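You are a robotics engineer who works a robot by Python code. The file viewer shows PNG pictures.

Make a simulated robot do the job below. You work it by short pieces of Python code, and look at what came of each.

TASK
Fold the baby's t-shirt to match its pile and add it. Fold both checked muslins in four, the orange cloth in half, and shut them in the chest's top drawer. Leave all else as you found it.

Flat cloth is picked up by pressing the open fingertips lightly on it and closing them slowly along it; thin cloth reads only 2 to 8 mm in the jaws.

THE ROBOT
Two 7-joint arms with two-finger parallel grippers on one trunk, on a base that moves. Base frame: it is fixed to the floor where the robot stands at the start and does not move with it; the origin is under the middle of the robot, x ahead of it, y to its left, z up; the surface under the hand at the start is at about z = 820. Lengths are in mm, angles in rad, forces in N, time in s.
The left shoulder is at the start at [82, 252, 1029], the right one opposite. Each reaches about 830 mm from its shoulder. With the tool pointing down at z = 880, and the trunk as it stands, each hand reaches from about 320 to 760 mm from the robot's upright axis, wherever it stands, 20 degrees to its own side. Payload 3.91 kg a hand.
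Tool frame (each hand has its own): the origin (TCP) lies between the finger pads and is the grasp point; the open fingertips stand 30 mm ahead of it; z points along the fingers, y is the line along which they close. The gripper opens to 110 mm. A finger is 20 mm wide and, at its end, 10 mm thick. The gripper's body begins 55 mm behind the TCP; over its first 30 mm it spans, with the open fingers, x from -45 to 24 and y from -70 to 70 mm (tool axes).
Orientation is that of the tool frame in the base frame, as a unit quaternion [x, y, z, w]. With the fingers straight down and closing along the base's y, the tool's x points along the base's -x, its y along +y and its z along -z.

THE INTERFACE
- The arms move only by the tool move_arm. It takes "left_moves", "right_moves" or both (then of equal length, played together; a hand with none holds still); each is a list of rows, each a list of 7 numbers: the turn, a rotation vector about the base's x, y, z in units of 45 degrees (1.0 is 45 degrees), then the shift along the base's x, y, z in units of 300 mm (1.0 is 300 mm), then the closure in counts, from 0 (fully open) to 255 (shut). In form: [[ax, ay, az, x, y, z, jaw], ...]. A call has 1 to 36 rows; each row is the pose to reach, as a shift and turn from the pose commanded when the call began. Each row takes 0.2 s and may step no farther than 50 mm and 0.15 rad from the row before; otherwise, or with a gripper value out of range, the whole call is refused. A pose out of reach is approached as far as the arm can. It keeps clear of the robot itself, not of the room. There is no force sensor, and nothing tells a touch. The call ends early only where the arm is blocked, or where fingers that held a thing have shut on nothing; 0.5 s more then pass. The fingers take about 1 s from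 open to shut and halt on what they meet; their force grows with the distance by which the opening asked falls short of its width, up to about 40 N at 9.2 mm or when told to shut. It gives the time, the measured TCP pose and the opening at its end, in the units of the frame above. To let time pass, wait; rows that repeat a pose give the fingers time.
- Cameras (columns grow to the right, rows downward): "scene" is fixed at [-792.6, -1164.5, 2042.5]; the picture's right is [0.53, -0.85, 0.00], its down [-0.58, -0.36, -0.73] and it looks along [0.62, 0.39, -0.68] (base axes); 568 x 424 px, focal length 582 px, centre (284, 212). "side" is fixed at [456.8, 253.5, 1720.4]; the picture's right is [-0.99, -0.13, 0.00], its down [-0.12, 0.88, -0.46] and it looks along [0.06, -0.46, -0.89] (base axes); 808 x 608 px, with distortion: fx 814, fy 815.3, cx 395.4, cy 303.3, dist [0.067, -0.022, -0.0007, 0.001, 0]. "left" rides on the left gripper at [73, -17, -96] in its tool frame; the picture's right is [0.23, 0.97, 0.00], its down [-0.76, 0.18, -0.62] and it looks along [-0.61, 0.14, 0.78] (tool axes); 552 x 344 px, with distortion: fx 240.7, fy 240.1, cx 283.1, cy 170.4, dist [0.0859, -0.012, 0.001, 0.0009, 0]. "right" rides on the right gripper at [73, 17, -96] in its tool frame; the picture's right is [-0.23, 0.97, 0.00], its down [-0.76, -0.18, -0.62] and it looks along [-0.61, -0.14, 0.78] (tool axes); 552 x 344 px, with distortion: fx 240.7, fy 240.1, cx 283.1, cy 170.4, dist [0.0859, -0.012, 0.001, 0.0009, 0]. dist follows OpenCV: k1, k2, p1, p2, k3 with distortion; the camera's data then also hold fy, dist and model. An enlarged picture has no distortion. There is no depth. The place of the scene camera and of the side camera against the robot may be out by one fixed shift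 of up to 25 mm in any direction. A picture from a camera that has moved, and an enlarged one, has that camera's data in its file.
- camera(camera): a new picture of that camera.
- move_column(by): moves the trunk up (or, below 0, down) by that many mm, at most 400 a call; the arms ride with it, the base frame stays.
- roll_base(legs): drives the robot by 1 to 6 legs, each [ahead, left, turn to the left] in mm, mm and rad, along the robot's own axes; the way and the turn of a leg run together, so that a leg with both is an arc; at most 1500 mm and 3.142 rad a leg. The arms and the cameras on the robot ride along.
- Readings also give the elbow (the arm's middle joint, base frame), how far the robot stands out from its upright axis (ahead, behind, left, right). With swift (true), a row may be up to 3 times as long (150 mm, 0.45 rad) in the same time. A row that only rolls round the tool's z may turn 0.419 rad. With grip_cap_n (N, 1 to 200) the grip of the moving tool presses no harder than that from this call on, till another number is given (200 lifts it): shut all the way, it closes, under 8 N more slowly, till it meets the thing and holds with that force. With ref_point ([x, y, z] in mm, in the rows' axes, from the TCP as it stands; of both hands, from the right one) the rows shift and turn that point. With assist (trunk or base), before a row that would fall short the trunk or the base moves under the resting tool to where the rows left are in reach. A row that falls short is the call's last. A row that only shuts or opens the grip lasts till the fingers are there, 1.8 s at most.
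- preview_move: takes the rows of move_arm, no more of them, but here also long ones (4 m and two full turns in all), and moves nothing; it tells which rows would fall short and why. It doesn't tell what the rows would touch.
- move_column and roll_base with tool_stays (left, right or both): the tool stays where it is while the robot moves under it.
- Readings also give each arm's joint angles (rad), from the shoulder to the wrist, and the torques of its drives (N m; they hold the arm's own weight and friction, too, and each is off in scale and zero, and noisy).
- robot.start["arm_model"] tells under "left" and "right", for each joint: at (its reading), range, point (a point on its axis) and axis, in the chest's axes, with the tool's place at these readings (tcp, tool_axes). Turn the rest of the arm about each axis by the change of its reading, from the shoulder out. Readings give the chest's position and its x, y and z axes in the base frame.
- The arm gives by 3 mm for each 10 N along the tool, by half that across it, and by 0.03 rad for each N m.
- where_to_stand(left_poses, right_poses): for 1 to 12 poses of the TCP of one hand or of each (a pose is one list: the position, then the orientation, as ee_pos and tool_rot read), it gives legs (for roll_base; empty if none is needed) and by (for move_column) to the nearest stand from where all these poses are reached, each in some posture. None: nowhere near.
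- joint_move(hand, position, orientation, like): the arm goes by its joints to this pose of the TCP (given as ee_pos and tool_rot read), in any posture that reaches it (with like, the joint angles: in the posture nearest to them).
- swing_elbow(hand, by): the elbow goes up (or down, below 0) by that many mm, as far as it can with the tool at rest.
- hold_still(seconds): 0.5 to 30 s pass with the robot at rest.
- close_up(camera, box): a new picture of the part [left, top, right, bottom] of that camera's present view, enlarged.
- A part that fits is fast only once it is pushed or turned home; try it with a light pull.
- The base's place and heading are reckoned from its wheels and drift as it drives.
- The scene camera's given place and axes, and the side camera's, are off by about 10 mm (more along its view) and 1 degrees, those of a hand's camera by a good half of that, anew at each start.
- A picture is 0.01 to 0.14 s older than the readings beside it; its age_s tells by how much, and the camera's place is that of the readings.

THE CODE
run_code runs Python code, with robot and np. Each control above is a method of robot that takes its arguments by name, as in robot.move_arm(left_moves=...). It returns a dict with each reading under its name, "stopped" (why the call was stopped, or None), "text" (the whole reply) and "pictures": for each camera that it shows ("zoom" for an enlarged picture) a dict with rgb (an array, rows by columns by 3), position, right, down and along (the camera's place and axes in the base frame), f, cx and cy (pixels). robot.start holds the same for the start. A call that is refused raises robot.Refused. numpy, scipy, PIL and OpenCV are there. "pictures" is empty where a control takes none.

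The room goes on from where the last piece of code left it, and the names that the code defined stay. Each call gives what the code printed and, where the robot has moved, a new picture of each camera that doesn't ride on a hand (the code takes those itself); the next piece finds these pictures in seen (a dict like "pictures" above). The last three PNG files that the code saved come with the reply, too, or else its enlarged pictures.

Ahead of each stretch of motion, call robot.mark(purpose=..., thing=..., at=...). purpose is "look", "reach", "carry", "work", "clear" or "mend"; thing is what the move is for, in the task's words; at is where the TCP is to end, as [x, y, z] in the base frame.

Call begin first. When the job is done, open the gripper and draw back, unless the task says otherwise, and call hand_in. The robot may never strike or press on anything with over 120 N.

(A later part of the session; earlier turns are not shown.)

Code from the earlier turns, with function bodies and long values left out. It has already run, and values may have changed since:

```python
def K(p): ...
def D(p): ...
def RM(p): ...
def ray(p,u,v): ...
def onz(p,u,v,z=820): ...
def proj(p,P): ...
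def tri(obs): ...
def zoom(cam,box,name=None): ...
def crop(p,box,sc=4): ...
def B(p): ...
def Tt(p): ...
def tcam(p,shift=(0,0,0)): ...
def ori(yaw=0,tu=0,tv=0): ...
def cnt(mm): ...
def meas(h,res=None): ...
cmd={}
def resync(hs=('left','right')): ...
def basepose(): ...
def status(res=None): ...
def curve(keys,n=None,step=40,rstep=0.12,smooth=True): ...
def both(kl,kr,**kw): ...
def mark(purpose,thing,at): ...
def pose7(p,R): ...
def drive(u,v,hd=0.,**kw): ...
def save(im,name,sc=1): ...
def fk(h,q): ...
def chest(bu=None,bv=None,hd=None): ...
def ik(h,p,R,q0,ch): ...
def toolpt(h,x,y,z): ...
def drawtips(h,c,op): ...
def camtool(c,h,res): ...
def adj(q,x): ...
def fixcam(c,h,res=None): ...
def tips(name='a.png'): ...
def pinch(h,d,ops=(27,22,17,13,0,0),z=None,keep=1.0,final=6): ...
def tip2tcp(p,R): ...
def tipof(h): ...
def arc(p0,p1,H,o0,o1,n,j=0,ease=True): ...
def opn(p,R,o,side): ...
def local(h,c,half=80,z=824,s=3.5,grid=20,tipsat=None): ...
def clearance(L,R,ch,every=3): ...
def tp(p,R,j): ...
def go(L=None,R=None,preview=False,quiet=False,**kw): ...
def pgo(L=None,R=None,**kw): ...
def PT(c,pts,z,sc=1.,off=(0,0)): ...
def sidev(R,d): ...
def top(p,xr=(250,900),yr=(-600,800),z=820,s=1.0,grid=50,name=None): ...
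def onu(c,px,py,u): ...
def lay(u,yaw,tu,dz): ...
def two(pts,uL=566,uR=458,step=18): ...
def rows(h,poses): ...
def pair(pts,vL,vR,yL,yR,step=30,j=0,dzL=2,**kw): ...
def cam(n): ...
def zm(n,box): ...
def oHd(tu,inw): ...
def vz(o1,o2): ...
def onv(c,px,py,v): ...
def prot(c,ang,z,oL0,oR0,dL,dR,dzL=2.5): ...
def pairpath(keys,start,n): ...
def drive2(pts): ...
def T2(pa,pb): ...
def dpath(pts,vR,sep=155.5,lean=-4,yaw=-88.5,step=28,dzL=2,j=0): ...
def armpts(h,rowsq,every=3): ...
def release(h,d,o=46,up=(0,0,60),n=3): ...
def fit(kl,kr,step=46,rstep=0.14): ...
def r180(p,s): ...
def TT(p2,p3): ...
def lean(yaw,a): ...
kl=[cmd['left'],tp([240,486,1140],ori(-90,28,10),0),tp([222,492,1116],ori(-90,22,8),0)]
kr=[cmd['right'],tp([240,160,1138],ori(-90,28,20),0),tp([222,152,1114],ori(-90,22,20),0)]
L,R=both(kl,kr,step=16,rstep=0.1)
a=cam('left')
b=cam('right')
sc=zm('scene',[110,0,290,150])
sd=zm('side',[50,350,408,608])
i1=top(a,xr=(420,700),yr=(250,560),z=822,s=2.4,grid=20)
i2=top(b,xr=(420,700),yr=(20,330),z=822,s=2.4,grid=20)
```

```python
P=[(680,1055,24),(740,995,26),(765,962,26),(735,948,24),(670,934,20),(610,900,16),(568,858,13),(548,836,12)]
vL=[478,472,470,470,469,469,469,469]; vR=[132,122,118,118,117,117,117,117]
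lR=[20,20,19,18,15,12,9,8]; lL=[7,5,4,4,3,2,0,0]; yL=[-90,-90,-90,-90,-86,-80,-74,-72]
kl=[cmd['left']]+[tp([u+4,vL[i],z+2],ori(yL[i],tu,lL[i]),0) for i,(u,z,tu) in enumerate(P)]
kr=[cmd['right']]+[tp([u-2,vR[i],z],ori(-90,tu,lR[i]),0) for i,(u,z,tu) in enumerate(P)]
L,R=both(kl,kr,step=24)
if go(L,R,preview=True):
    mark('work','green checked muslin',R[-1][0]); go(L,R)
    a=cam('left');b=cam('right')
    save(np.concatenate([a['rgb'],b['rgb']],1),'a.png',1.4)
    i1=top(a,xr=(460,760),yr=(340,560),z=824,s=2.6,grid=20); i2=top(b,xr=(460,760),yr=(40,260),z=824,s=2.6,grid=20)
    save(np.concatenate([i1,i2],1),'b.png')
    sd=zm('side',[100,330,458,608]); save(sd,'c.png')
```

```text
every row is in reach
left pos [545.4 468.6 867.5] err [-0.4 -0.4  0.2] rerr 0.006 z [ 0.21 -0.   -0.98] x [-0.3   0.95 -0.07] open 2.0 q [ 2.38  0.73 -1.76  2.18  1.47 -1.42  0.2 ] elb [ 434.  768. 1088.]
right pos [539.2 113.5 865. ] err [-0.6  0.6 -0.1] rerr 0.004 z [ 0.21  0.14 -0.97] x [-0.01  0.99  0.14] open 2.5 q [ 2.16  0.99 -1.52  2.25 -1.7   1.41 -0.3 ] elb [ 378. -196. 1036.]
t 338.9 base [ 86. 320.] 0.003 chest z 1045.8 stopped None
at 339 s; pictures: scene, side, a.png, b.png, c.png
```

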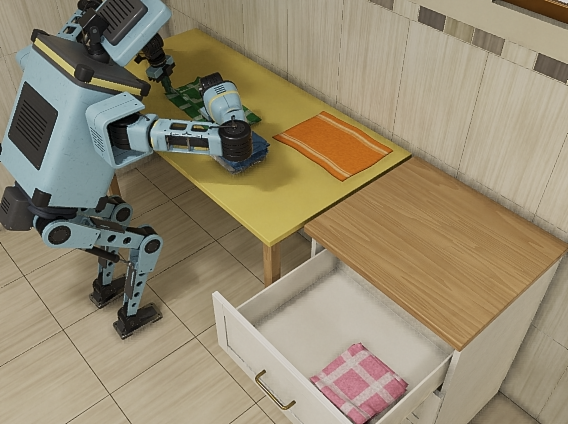

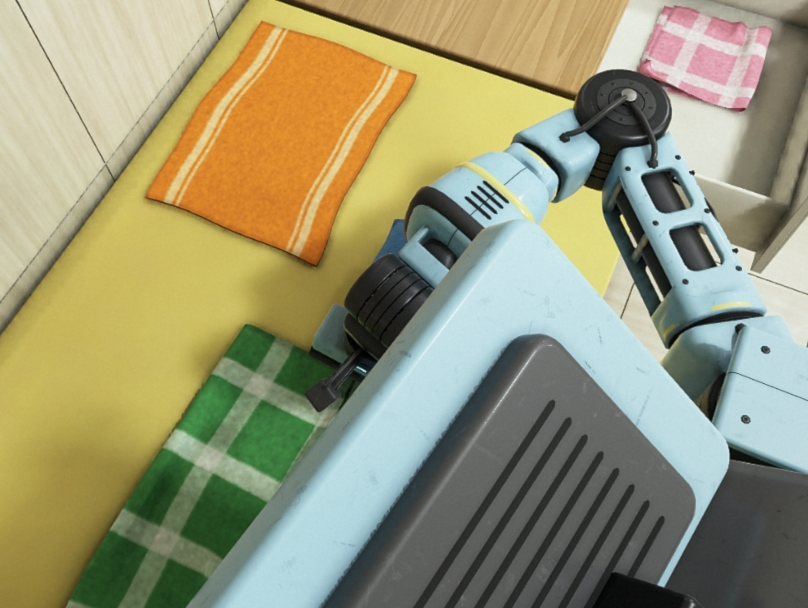

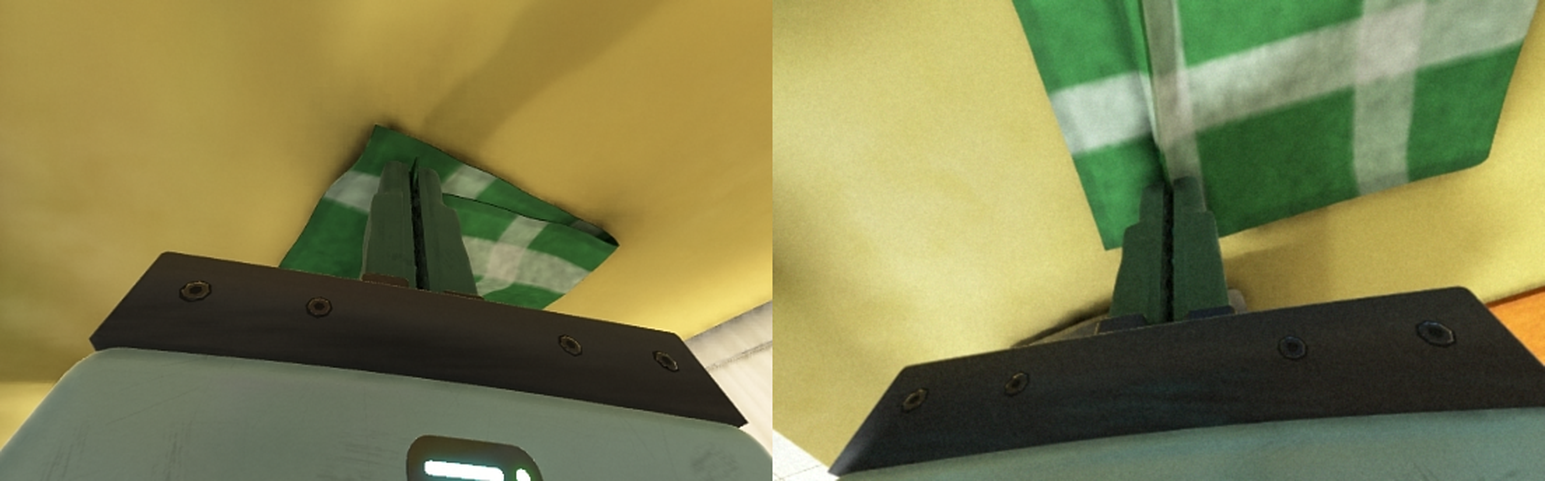

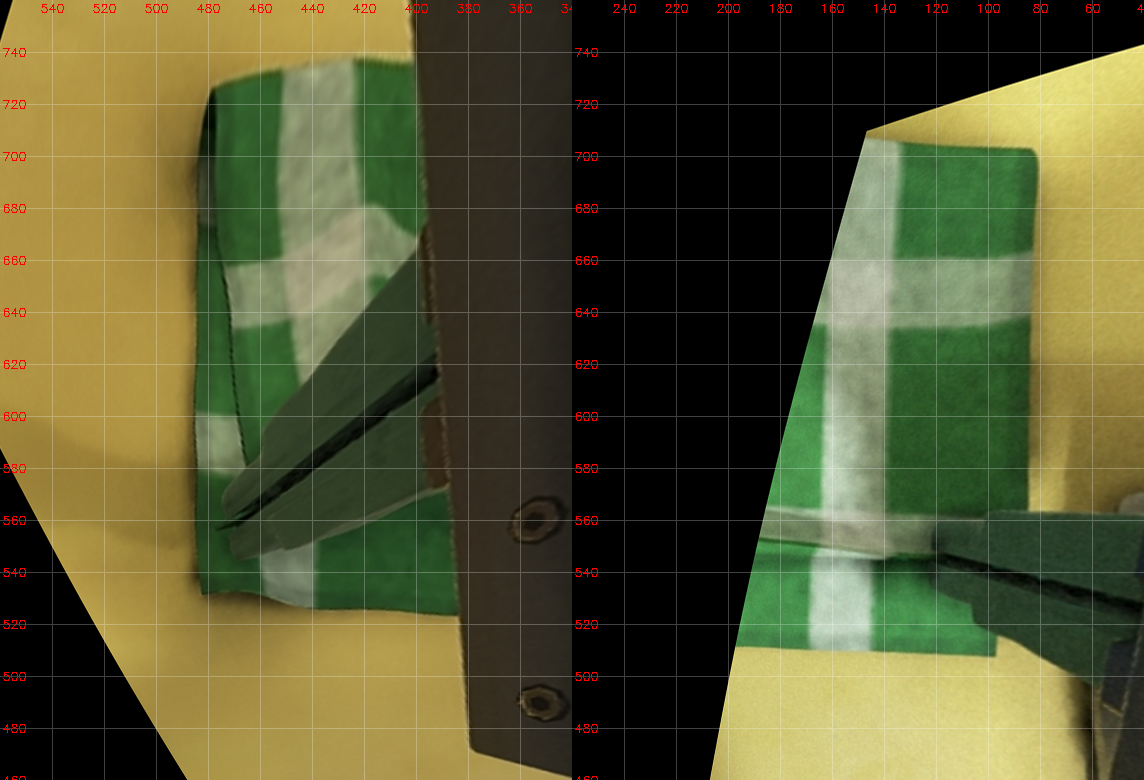

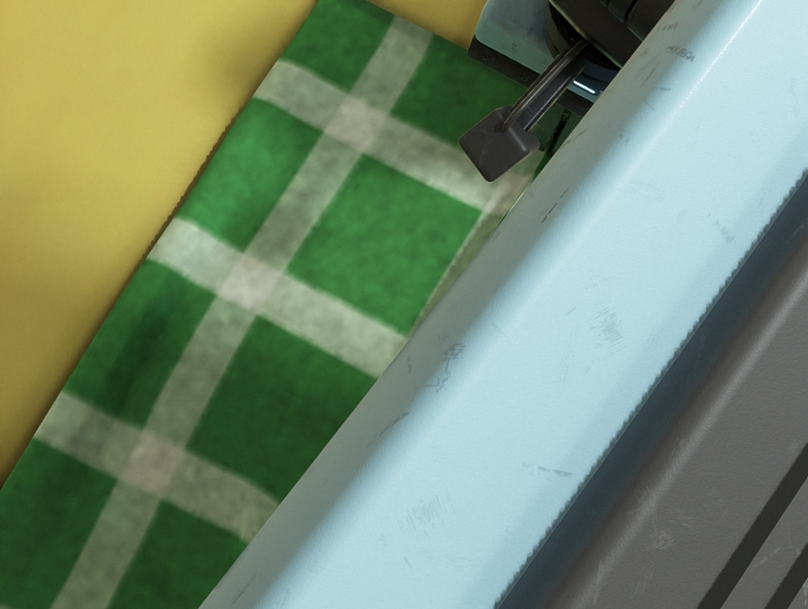

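```python
save(zm('scene',[150,62,225,118]),'a.png',1.8); save(zm('left',[240,70,460,220]),'b.png',1.8)
```

```text
at 339 s; pictures: a.png, b.png
```

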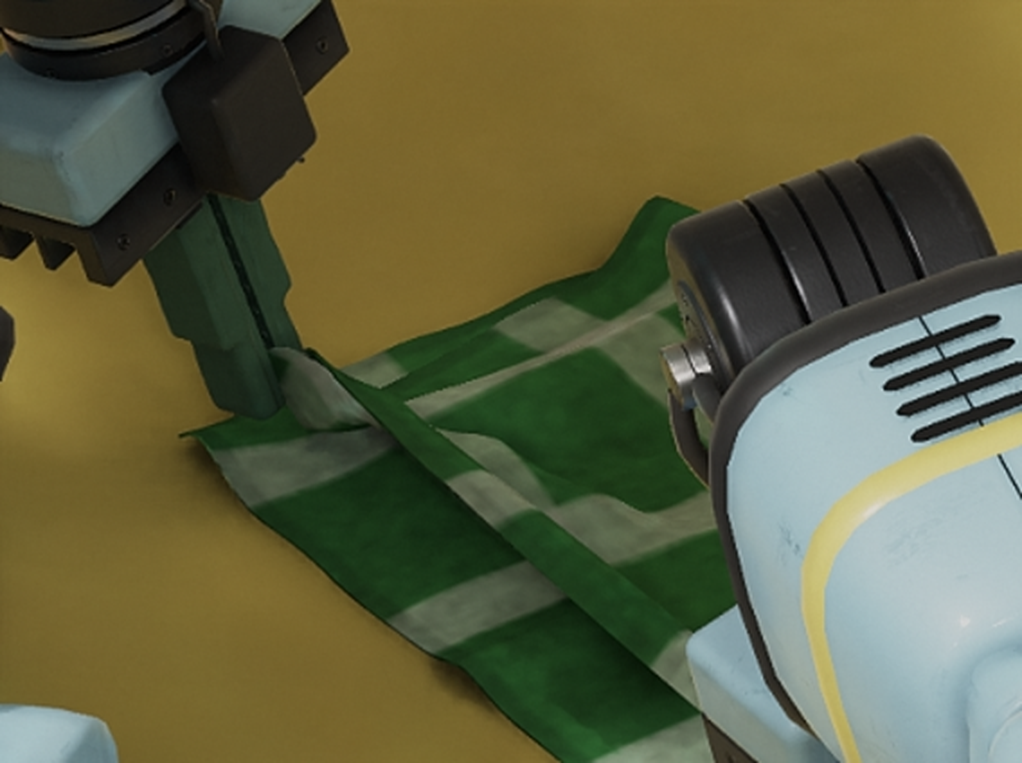

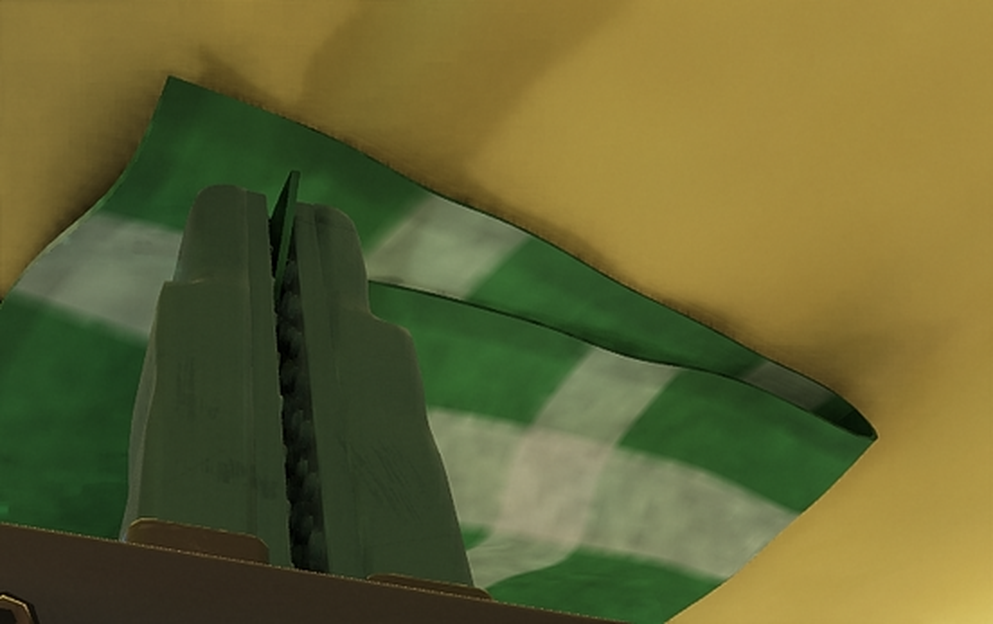

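```python
oLf=ori(-68,34,0); oRf=ori(-90,14,8)
L,R=both([cmd['left'],tp([533,471,835],oLf,0)],[cmd['right'],tp([542,117,827.5],oRf,0)],step=12,rstep=0.1)
sv=dict(cmd); cmd['left']=L[-1]; cmd['right']=R[-1]
L2=release('left',[-1,0,0],o=34,up=(-45,0,60)); R2=release('right',[1,0,0],o=34,up=(-15,0,70))
cmd.update(sv)
if go(L+L2,R+R2,preview=True):
    mark('work','green checked muslin',R[-1][0]); go(L,R)
    mark('clear','green checked muslin',R2[-1][0]); go(L2,R2)
    a=cam('left');b=cam('right')
    save(np.concatenate([a['rgb'],b['rgb']],1),'a.png',1.4)
    i1=top(a,xr=(460,760),yr=(300,560),z=824,s=2.6,grid=20); i2=top(b,xr=(460,760),yr=(40,260),z=824,s=2.6,grid=20)
    save(np.concatenate([i1,i2],1),'b.png')
    save(zm('scene',[150,62,270,150]),'c.png',1.8)
```

```text
left hand would fall short: row 9, 10, 11 (row 9: joint 4 at its end (1 is at the shoulder); short by 4.0 mm and 0.0 rad; the last pose is in reach with the trunk moved by 150.0 mm; with assist the robot looks for a place from which the rows are in reach)
at 339 s; pictures: scene, side
```

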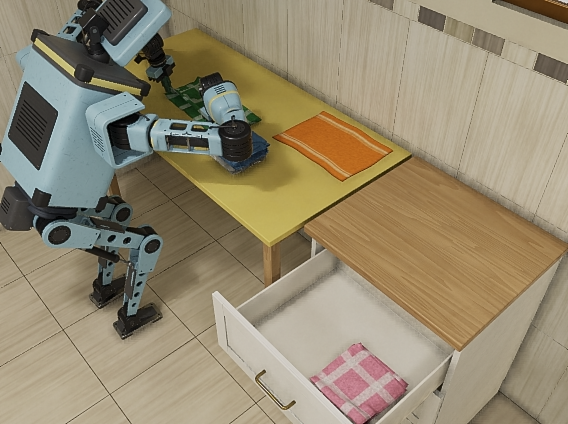

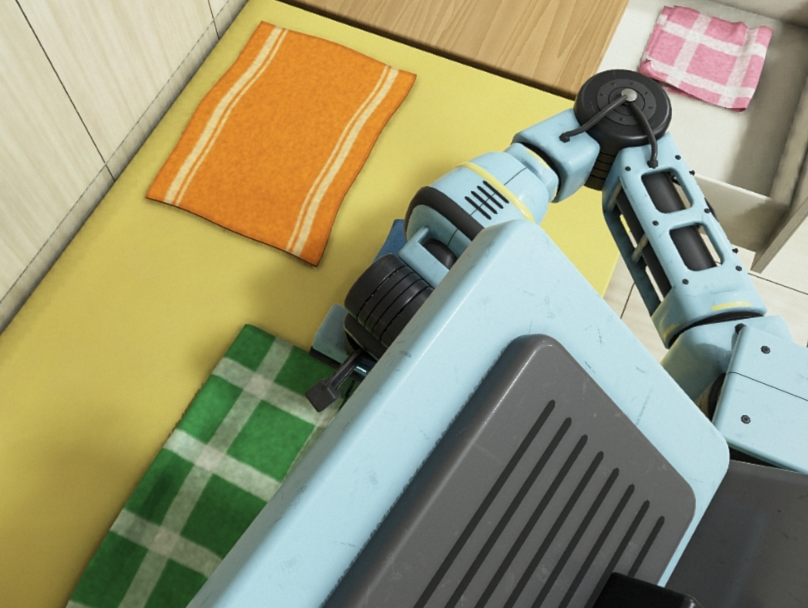

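```python
sv=dict(cmd); cmd['left']=L[-1]
L2=release('left',[-1,0,0],o=34,up=(-45,0,60))[:4]
t0=L2[-1][0]+oLf.apply([0,0,30])
L2+=curve([L2[-1],tp(t0+[-16,0,20],ori(-70,26,0),34),tp(t0+[-22,0,60],ori(-76,14,0),34)],n=4)
cmd.update(sv)
if go(L+L2,R+R2,preview=True):
    mark('work','green checked muslin',R[-1][0]); go(L,R)
    mark('clear','green checked muslin',R2[-1][0]); go(L2,R2)
    a=cam('left');b=cam('right')
    save(np.concatenate([a['rgb'],b['rgb']],1),'a.png',1.4)
    i1=top(a,xr=(460,760),yr=(300,560),z=824,s=2.6,grid=20); i2=top(b,xr=(460,760),yr=(40,260),z=824,s=2.6,grid=20)
    save(np.concatenate([i1,i2],1),'b.png')
    save(zm('scene',[150,62,270,150]),'c.png',1.8)
```

```text
every row is in reach
left pos [515.8 469.4 859.4] err [-0.4 -1.6 -0.5] rerr 0.006 z [ 0.56 -0.   -0.83] x [-0.31  0.93 -0.21] open 2.0 q [ 2.37  0.74 -1.85  2.51  0.96 -1.5   0.64] elb [ 433.  772. 1079.]
right pos [534.6 113.1 857.1] err [-0.2  0.3  0.8] rerr 0.006 z [ 0.24  0.14 -0.96] x [-0.02  0.99  0.14] open 2.5 q [ 2.14  1.   -1.53  2.29 -1.76  1.39 -0.27] elb [ 374. -201. 1031.]
t 340.3 base [ 86. 320.] 0.003 chest z 1045.0 stopped None
left pos [514.9 475.9 931.7] err [-0.4 -0.7 -0.2] rerr 0.003 z [ 0.24 -0.   -0.97] x [-0.24  0.97 -0.06] open 34.0 q [ 2.5   0.77 -1.67  2.28  1.61 -1.5   0.18] elb [ 415.  780. 1122.]
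right pos [504.2 112.2 923.1] err [-1.  -0.9  0.4] rerr 0.004 z [ 0.24  0.14 -0.96] x [-0.02  0.99  0.14] open 33.8 q [ 2.26  1.03 -1.43  2.37 -1.58  1.5  -0.22] elb [ 365. -205. 1062.]
t 343.0 base [ 86. 320.] 0.003 chest z 1048.3 stopped None
at 343 s; pictures: scene, side, a.png, b.png, c.png
```

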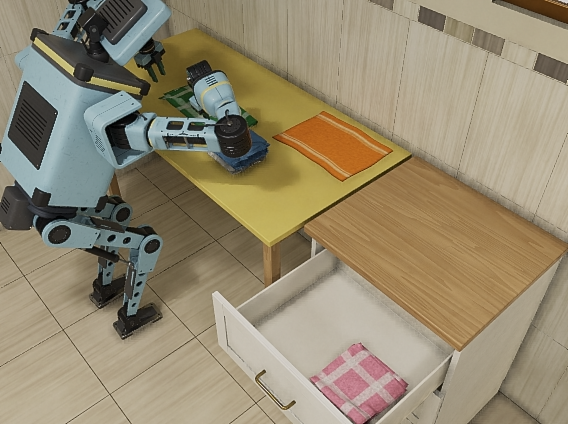

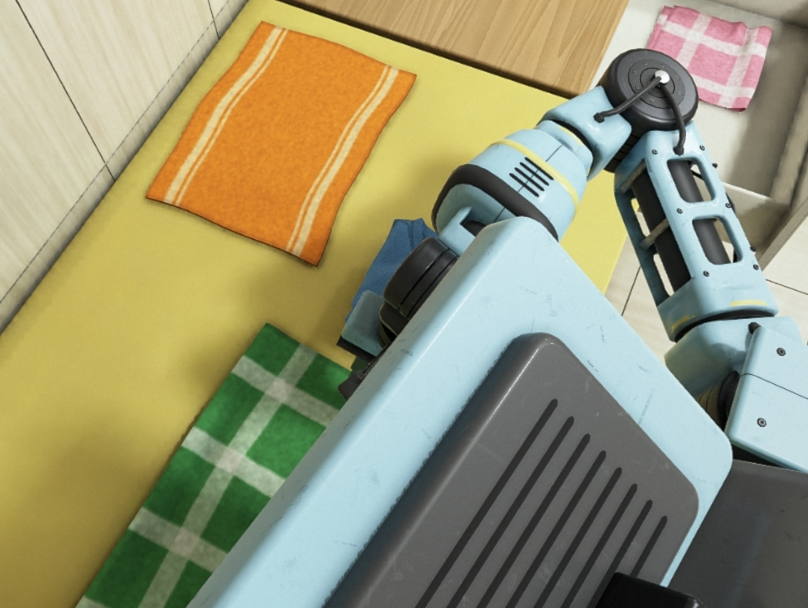

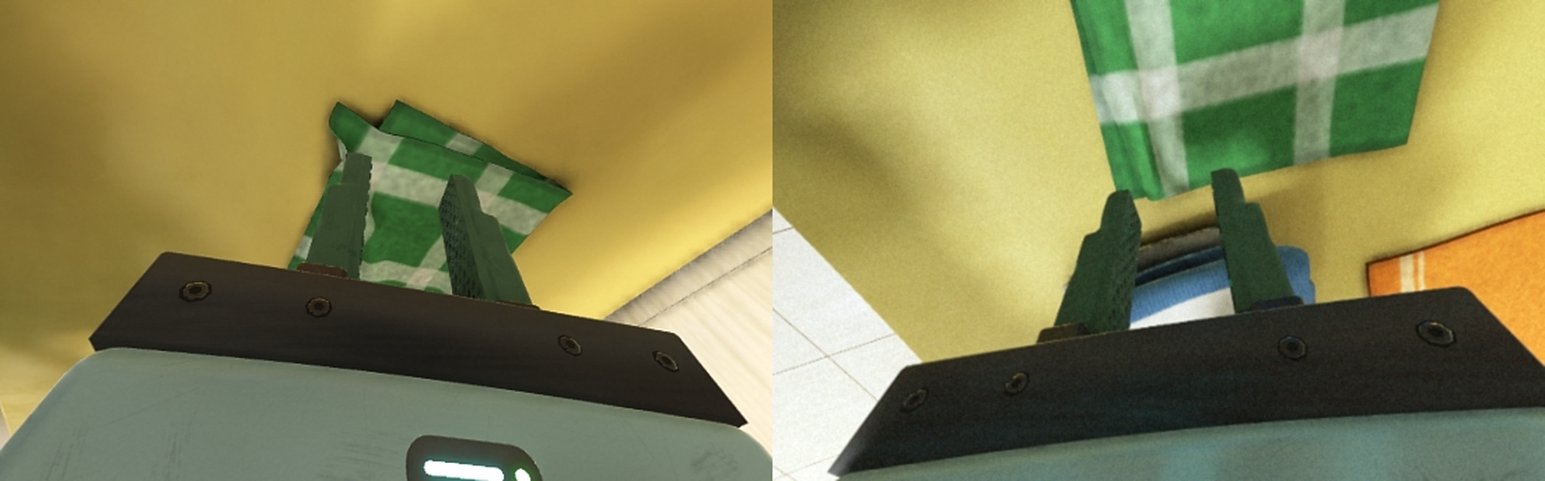

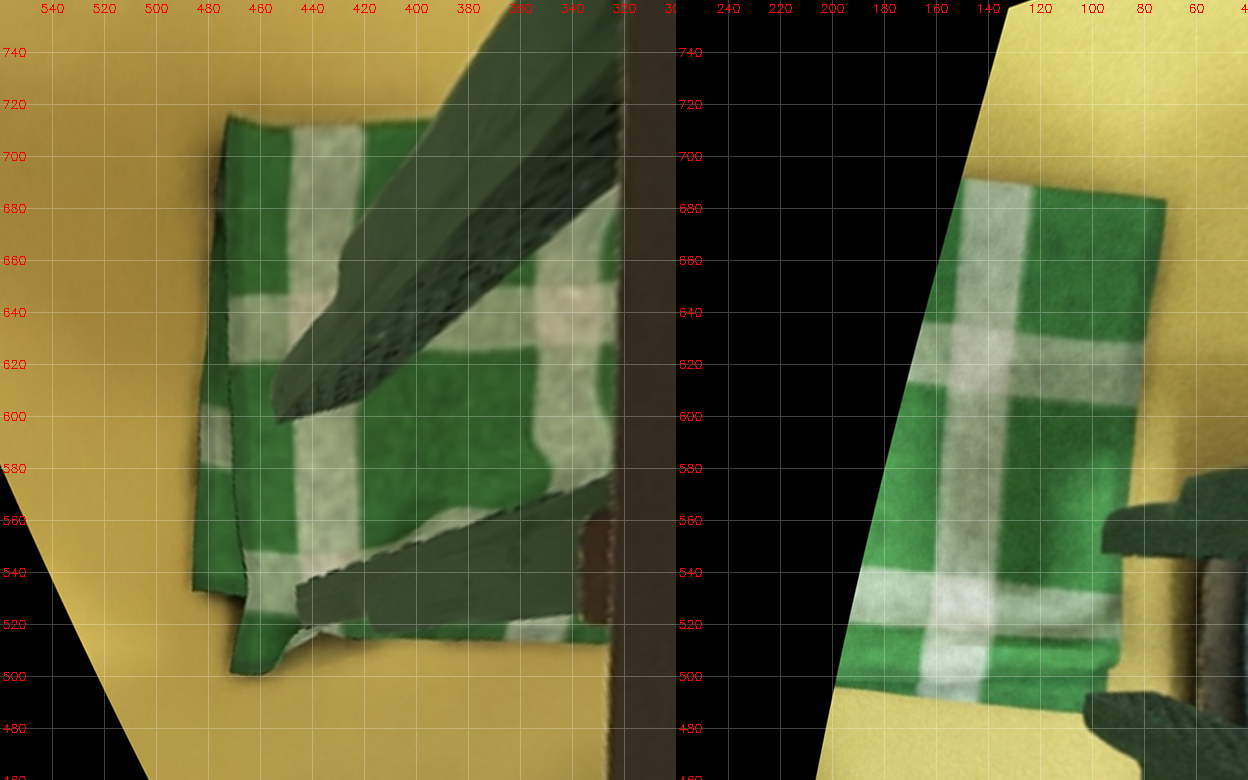

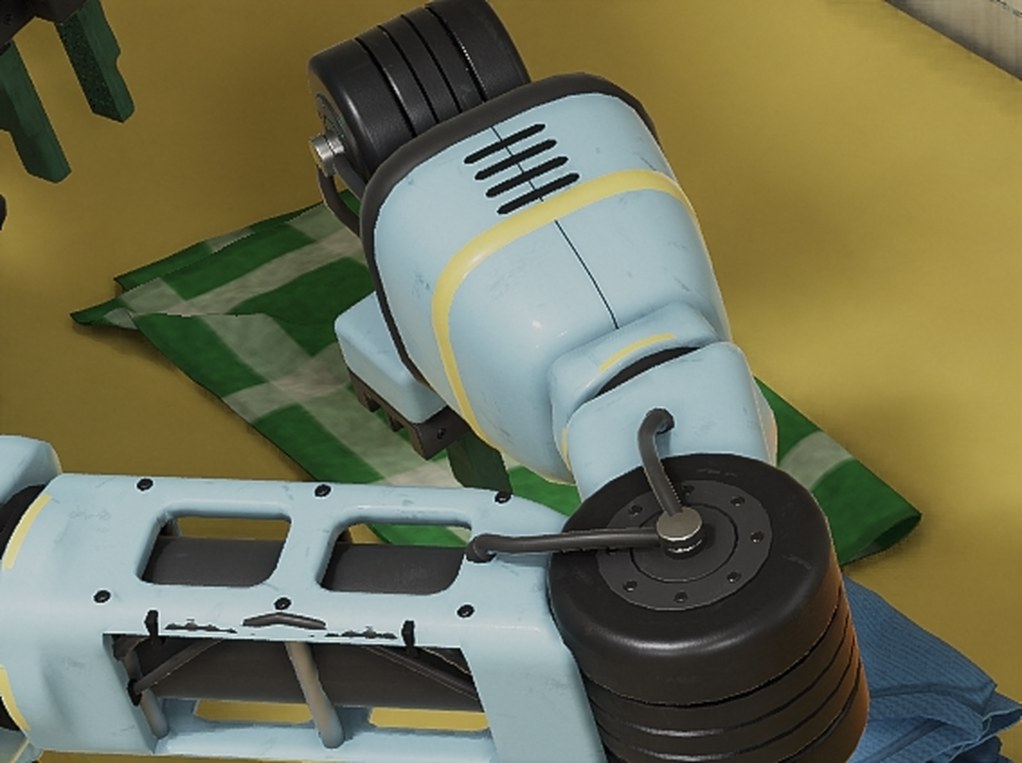

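```python
oL=ori(-174,0,0); oR=ori(-174,17,0)
kl=[cmd['left'],tp([620,420,925],ori(-125,6,0),60),tp([690,285,915],oL,84)]
kr=[cmd['right'],tp([505,180,915],ori(-130,15,4),60),tp([515,290,915],oR,84)]
L,R=fit(kl,kr,step=40,rstep=0.145); print(len(L))
if go(L,R,preview=True):
    mark('reach','green checked muslin',[525,290,852]); go(L,R)
    a=cam('left');b=cam('right')
    save(np.concatenate([a['rgb'],b['rgb']],1),'a.png',1.4)
    top(a,xr=(460,760),yr=(40,520),z=825,s=2.4,grid=20,name='b.png'); top(b,xr=(440,640),yr=(40,520),z=825,s=2.4,grid=20,name='c.png')
```

```text
12
every row is in reach
left pos [689.1 284.1 944.7] err [-0.9 -0.9 -0.3] rerr 0.005 z [-0. -0. -1.] x [ 0.99  0.1  -0.  ] open 84.0 q [ 2.36 -0.05 -1.58  0.92  1.74 -1.68 -2.06] elb [ 495.  521. 1098.]
right pos [505.2 289.7 943.4] err [-1.1 -0.3 -0.3] rerr 0.007 z [ 0.29 -0.01 -0.96] x [0.95 0.1  0.29] open 83.8 q [ 2.4   0.33 -1.5   2.1  -1.59  1.65  1.66] elb [ 485.  -16. 1112.]
t 345.9 base [ 86. 320.] 0.003 chest z 1045.0 stopped None
at 346 s; pictures: scene, side, a.png, b.png, c.png
```

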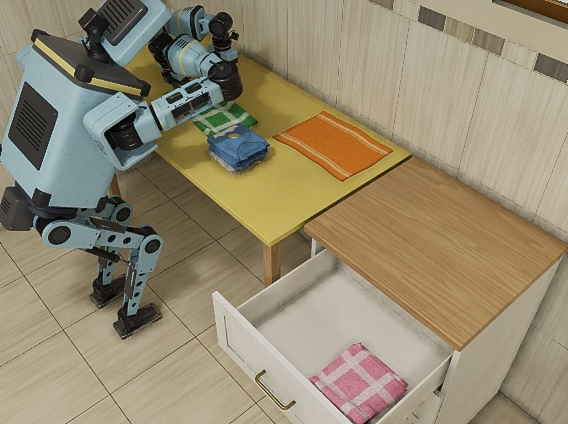

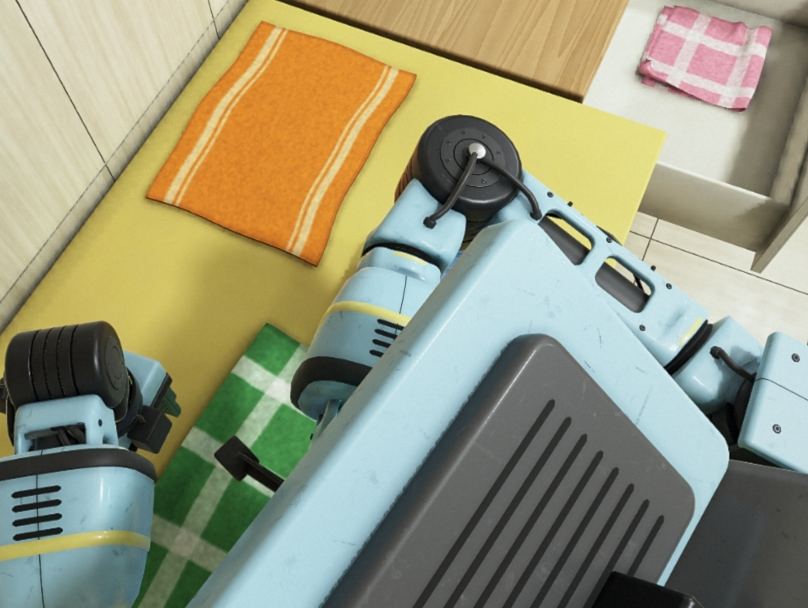

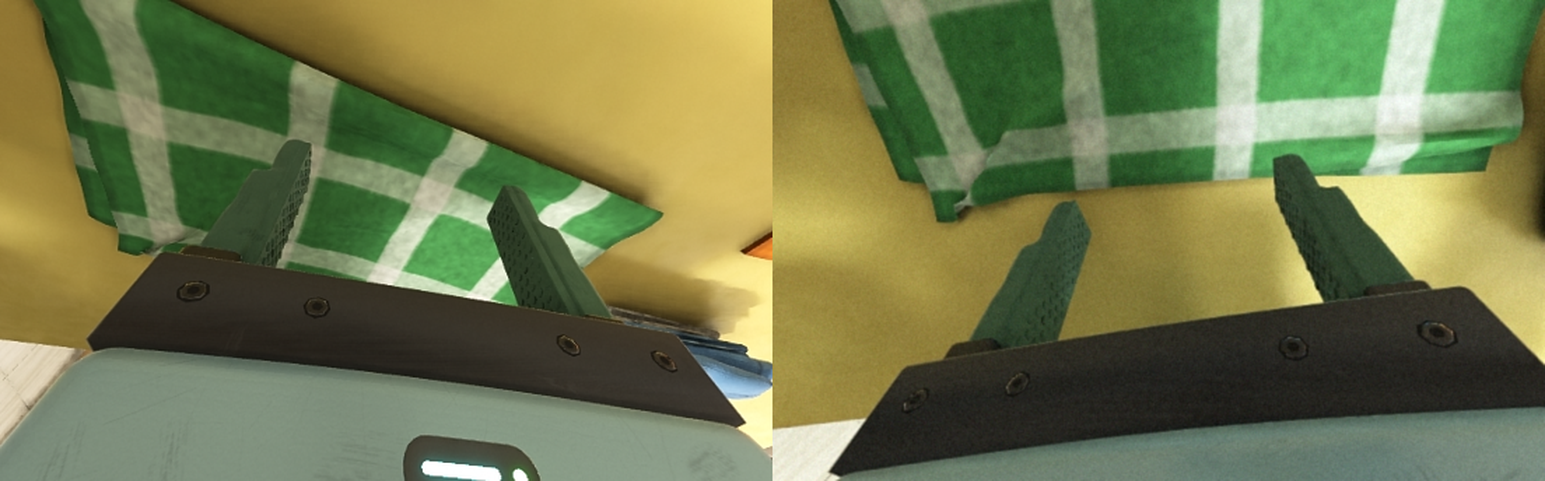

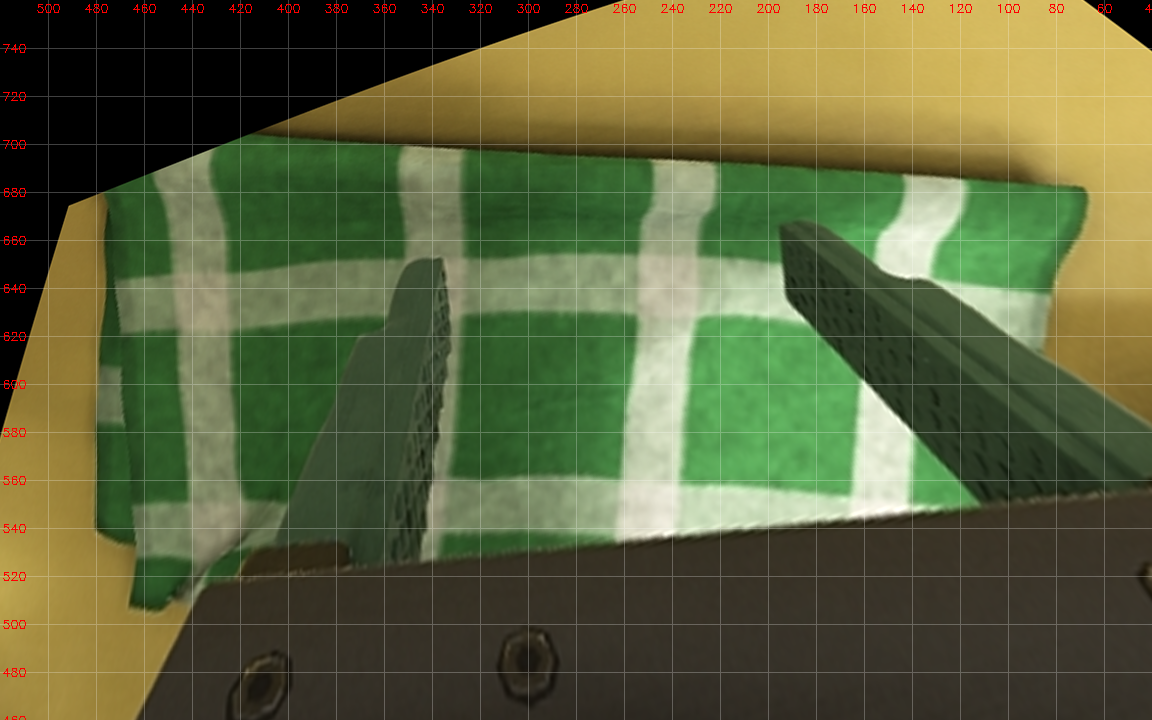

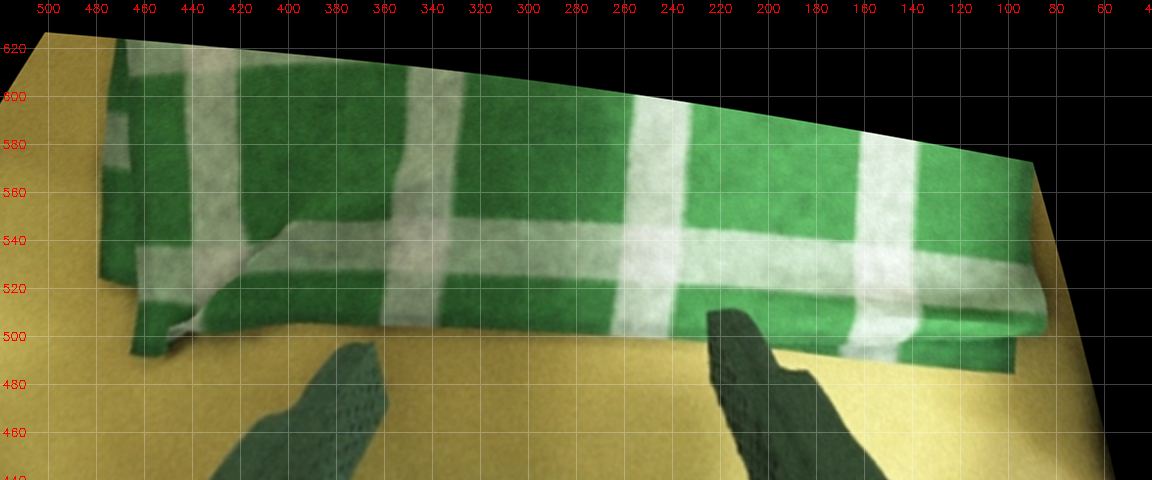

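```python
oL=ori(-183.8,0,0); oR=ori(-183.8,17,-1)
L,R=both([cmd['left'],tp([678,276,855],oL,84),tp([678,276,824],oL,84)],[cmd['right'],tp([525,287,855],oR,84),tp([525,287,824.2],oR,84)],step=24)
if go(L,R,preview=True):
    mark('reach','green checked muslin',R[-1][0]); go(L,R)
    a=cam('left');b=cam('right')
    save(np.concatenate([a['rgb'],b['rgb']],1),'a.png',1.4)
```

```text
every row is in reach
left pos [676.3 274.7 856.4] err [-1.7 -1.3  2.4] rerr 0.007 z [ 0.  0. -1.] x [ 1.   -0.06  0.  ] open 84.0 q [ 2.22 -0.03 -1.64  1.03  1.65 -1.54 -2.14] elb [ 501.  528. 1053.]
right pos [515.  287.2 855.2] err [-1.3 -0.3  2.3] rerr 0.002 z [ 0.29 -0.02 -0.96] x [ 0.95 -0.06  0.29] open 83.8 q [ 2.24  0.33 -1.64  2.12 -1.82  1.57  1.86] elb [ 493.  -15. 1059.]
t 347.1 base [ 86. 320.] 0.003 chest z 1047.0 stopped None
at 347 s; pictures: scene, side, a.png
```

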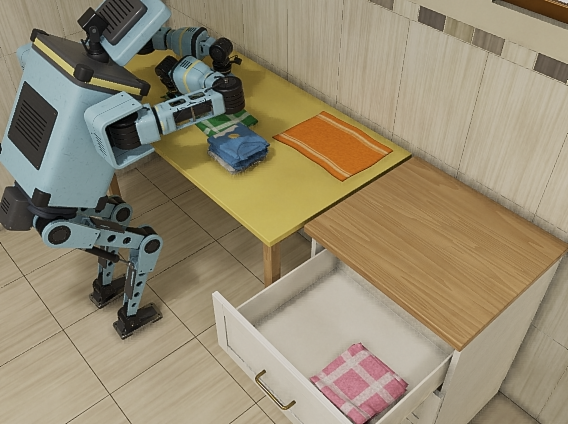

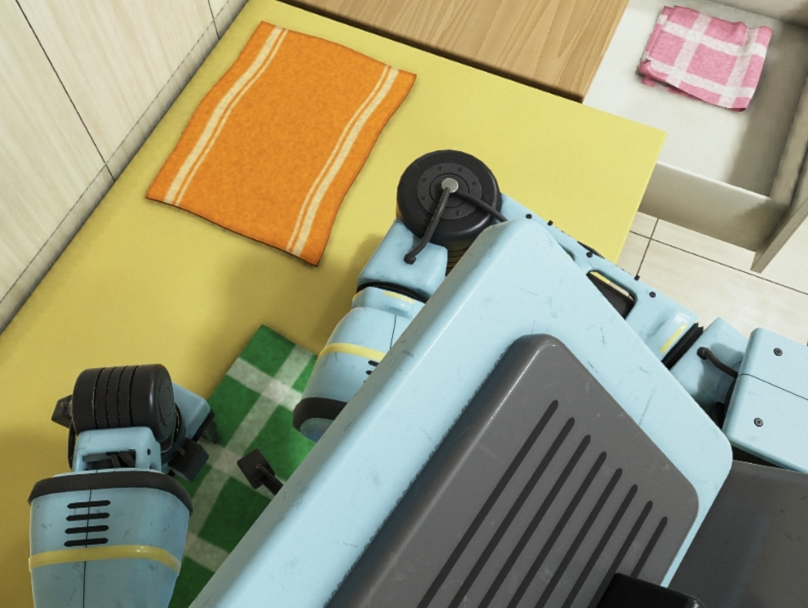

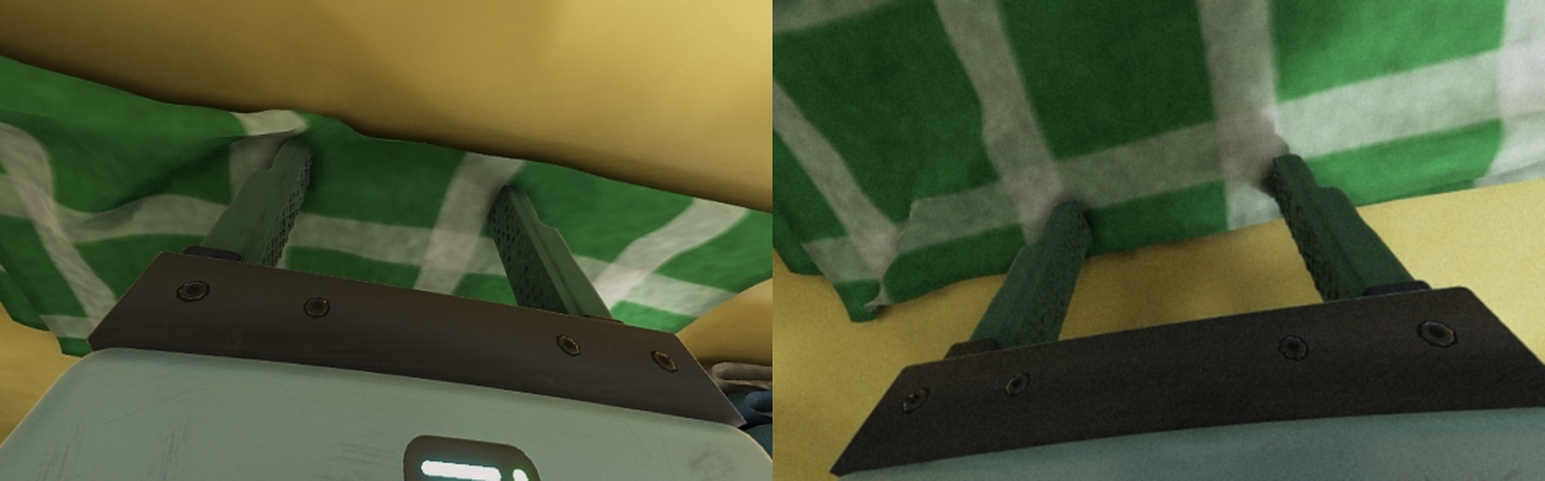

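```python
ops=(72,60,48,36,24,14,0,0)
L=[(cmd['left'][0],oL,o) for o in ops]; R=[(cmd['right'][0],oR,o) for o in ops]
go(L,R)
a=cam('left');b=cam('right')
save(np.concatenate([a['rgb'],b['rgb']],1),'a.png',1.4)
```

```text
left pos [676.4 275.8 856.7] err [-1.6 -0.2  2.7] rerr 0.004 z [ 0. -0. -1.] x [ 1.   -0.07  0.  ] open 3.2 q [ 2.23 -0.03 -1.66  1.04  1.68 -1.53 -2.14] elb [ 502.  530. 1055.]
right pos [514.4 287.5 855.2] err [-1.8  0.   2.3] rerr 0.006 z [ 0.29 -0.02 -0.96] x [ 0.95 -0.07  0.29] open 9.0 q [ 2.26  0.33 -1.66  2.12 -1.81  1.56  1.86] elb [ 493.  -15. 1063.]
t 355.9 base [ 86. 320.] 0.003 chest z 1045.5 stopped None
at 356 s; pictures: scene, side, a.png
```

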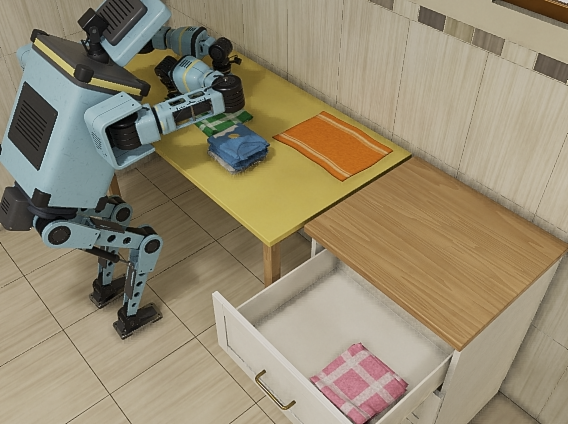

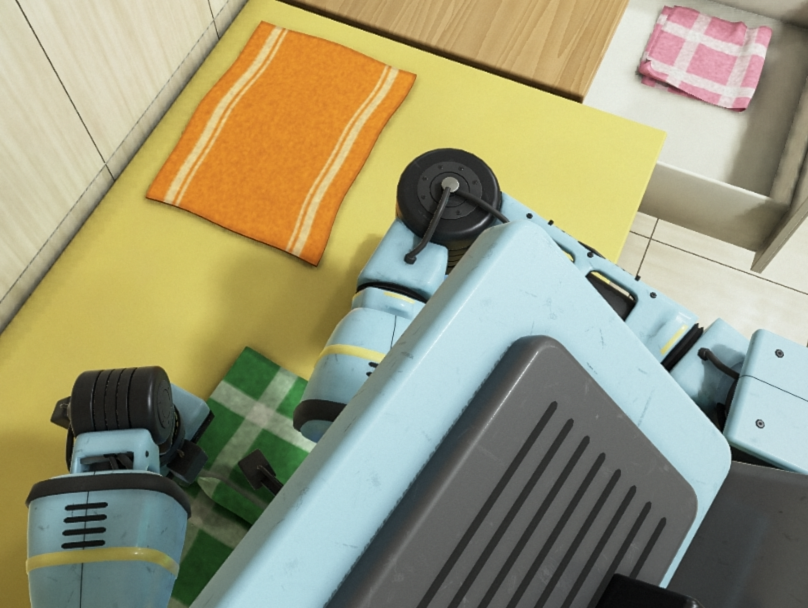

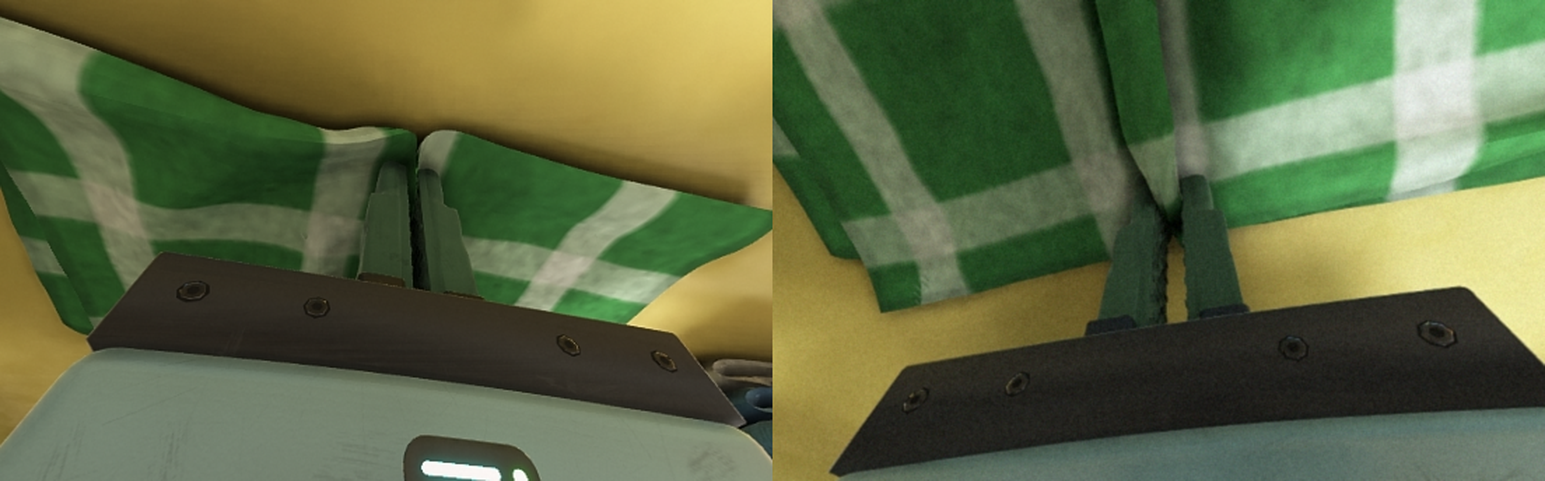

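```python
z1=zm('left',[230,50,370,170]);z2=zm('right',[190,0,370,200])
save(z1,'a.png',1.6); save(z2,'b.png',1.8); save(zm('side',[170,440,300,550]),'c.png')
```

```text
at 356 s; pictures: a.png, b.png, c.png
```

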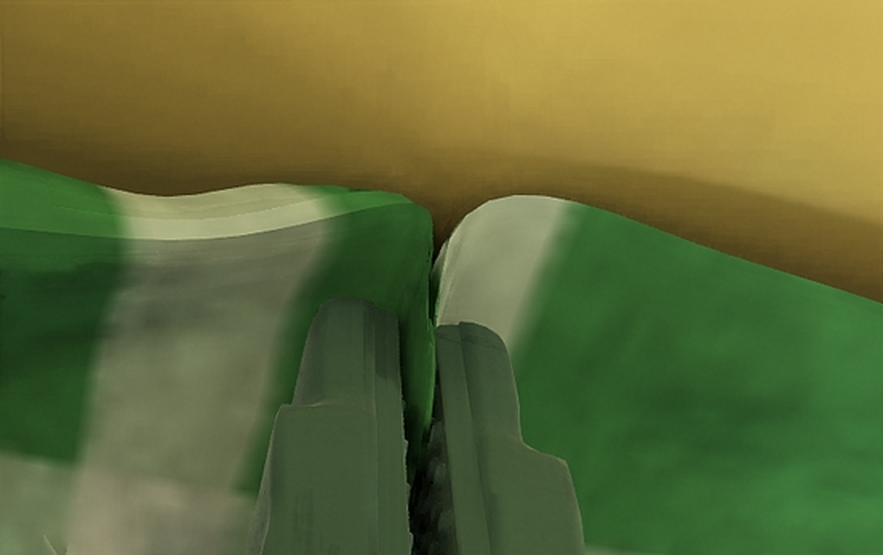

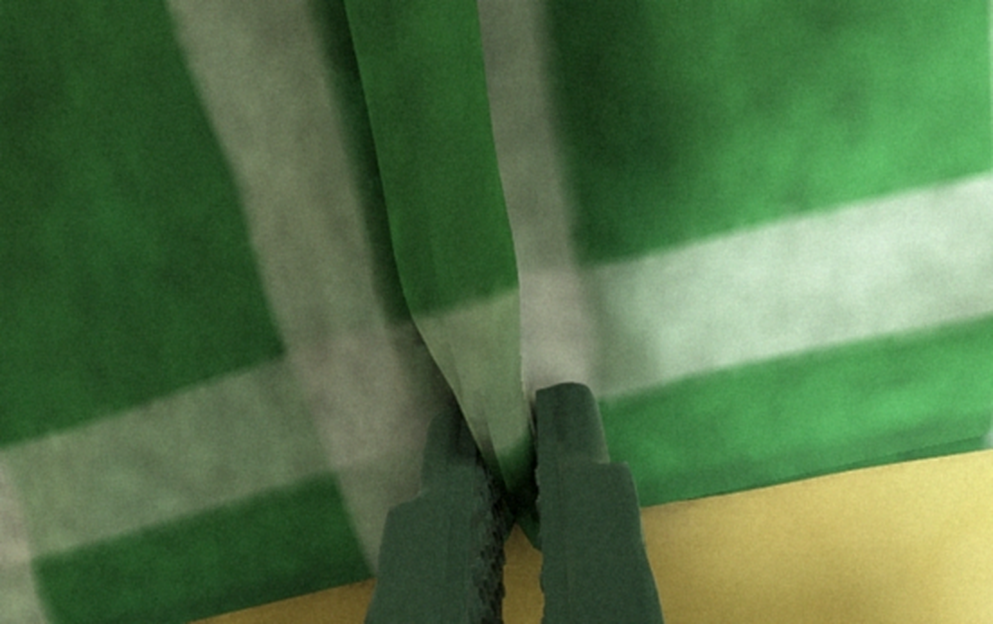

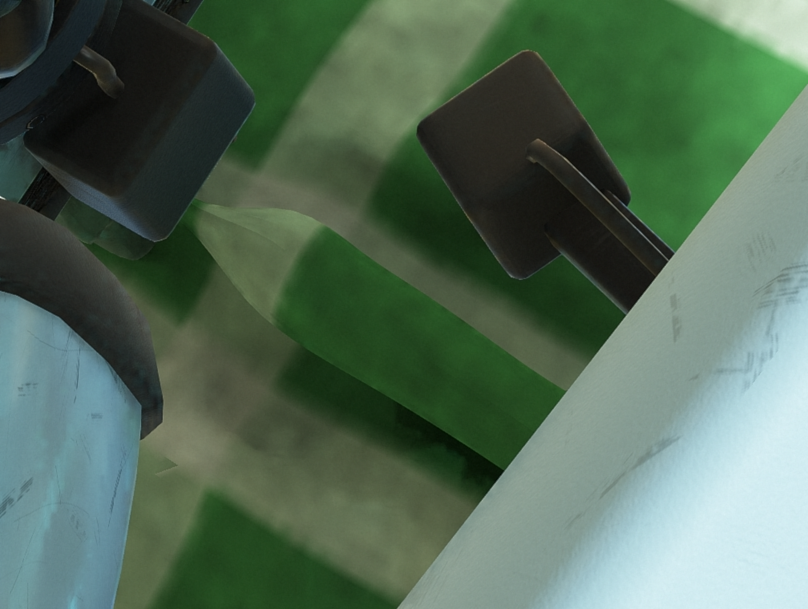

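```python
pl,pr=tipof('left'),tipof('right'); c0=((pl+pr)/2)[:2]; dL=np.r_[((pl-pr)/2)[:2],0]; dR=-dL
keys=[(c0,0,900),(c0+[-2,0],4,960),(c0+[-8,8],24,1000),(c0+[-18,22],58,1022),(c0+[-28,36],94,1030)]
A=pairpath(keys,(c0,0,824.2),None)
LR=[prot(q[:2],q[2],q[3],oL,oR,dL,dR,dzL=0) for q in A]
L=[x[0] for x in LR];R=[x[1] for x in LR]
if go(L,R,preview=True):
    mark('work','green checked muslin',R[-1][0]); go(L,R)
    a=cam('left');b=cam('right')
    save(np.concatenate([a['rgb'],b['rgb']],1),'a.png',1.3)
    save(zm('side',[50,360,350,608]),'b.png')
    save(zm('scene',[130,10,290,130]),'c.png',1.5)
```

```text
every row is in reach
left pos [ 572.6  393.4 1059.6] err [-1.  -0.8 -0.4] rerr 0.007 z [ 0.01 -0.   -1.  ] x [-0.01  1.   -0.  ] open 3.2 q [ 2.66  0.4  -1.58  1.61  2.04 -1.73 -0.32] elb [ 450.  671. 1187.]
right pos [ 572.3  232.  1058.8] err [-1.2 -0.   0.1] rerr 0.006 z [-0.    0.3  -0.96] x [-0.01  0.96  0.3 ] open 4.0 q [ 2.3   0.5  -1.11  1.71 -1.27  1.78 -0.26] elb [ 470.  -72. 1088.]
t 360.4 base [ 86. 320.] 0.003 chest z 1045.7 stopped None
at 362 s; pictures: scene, side, a.png, b.png, c.png
```

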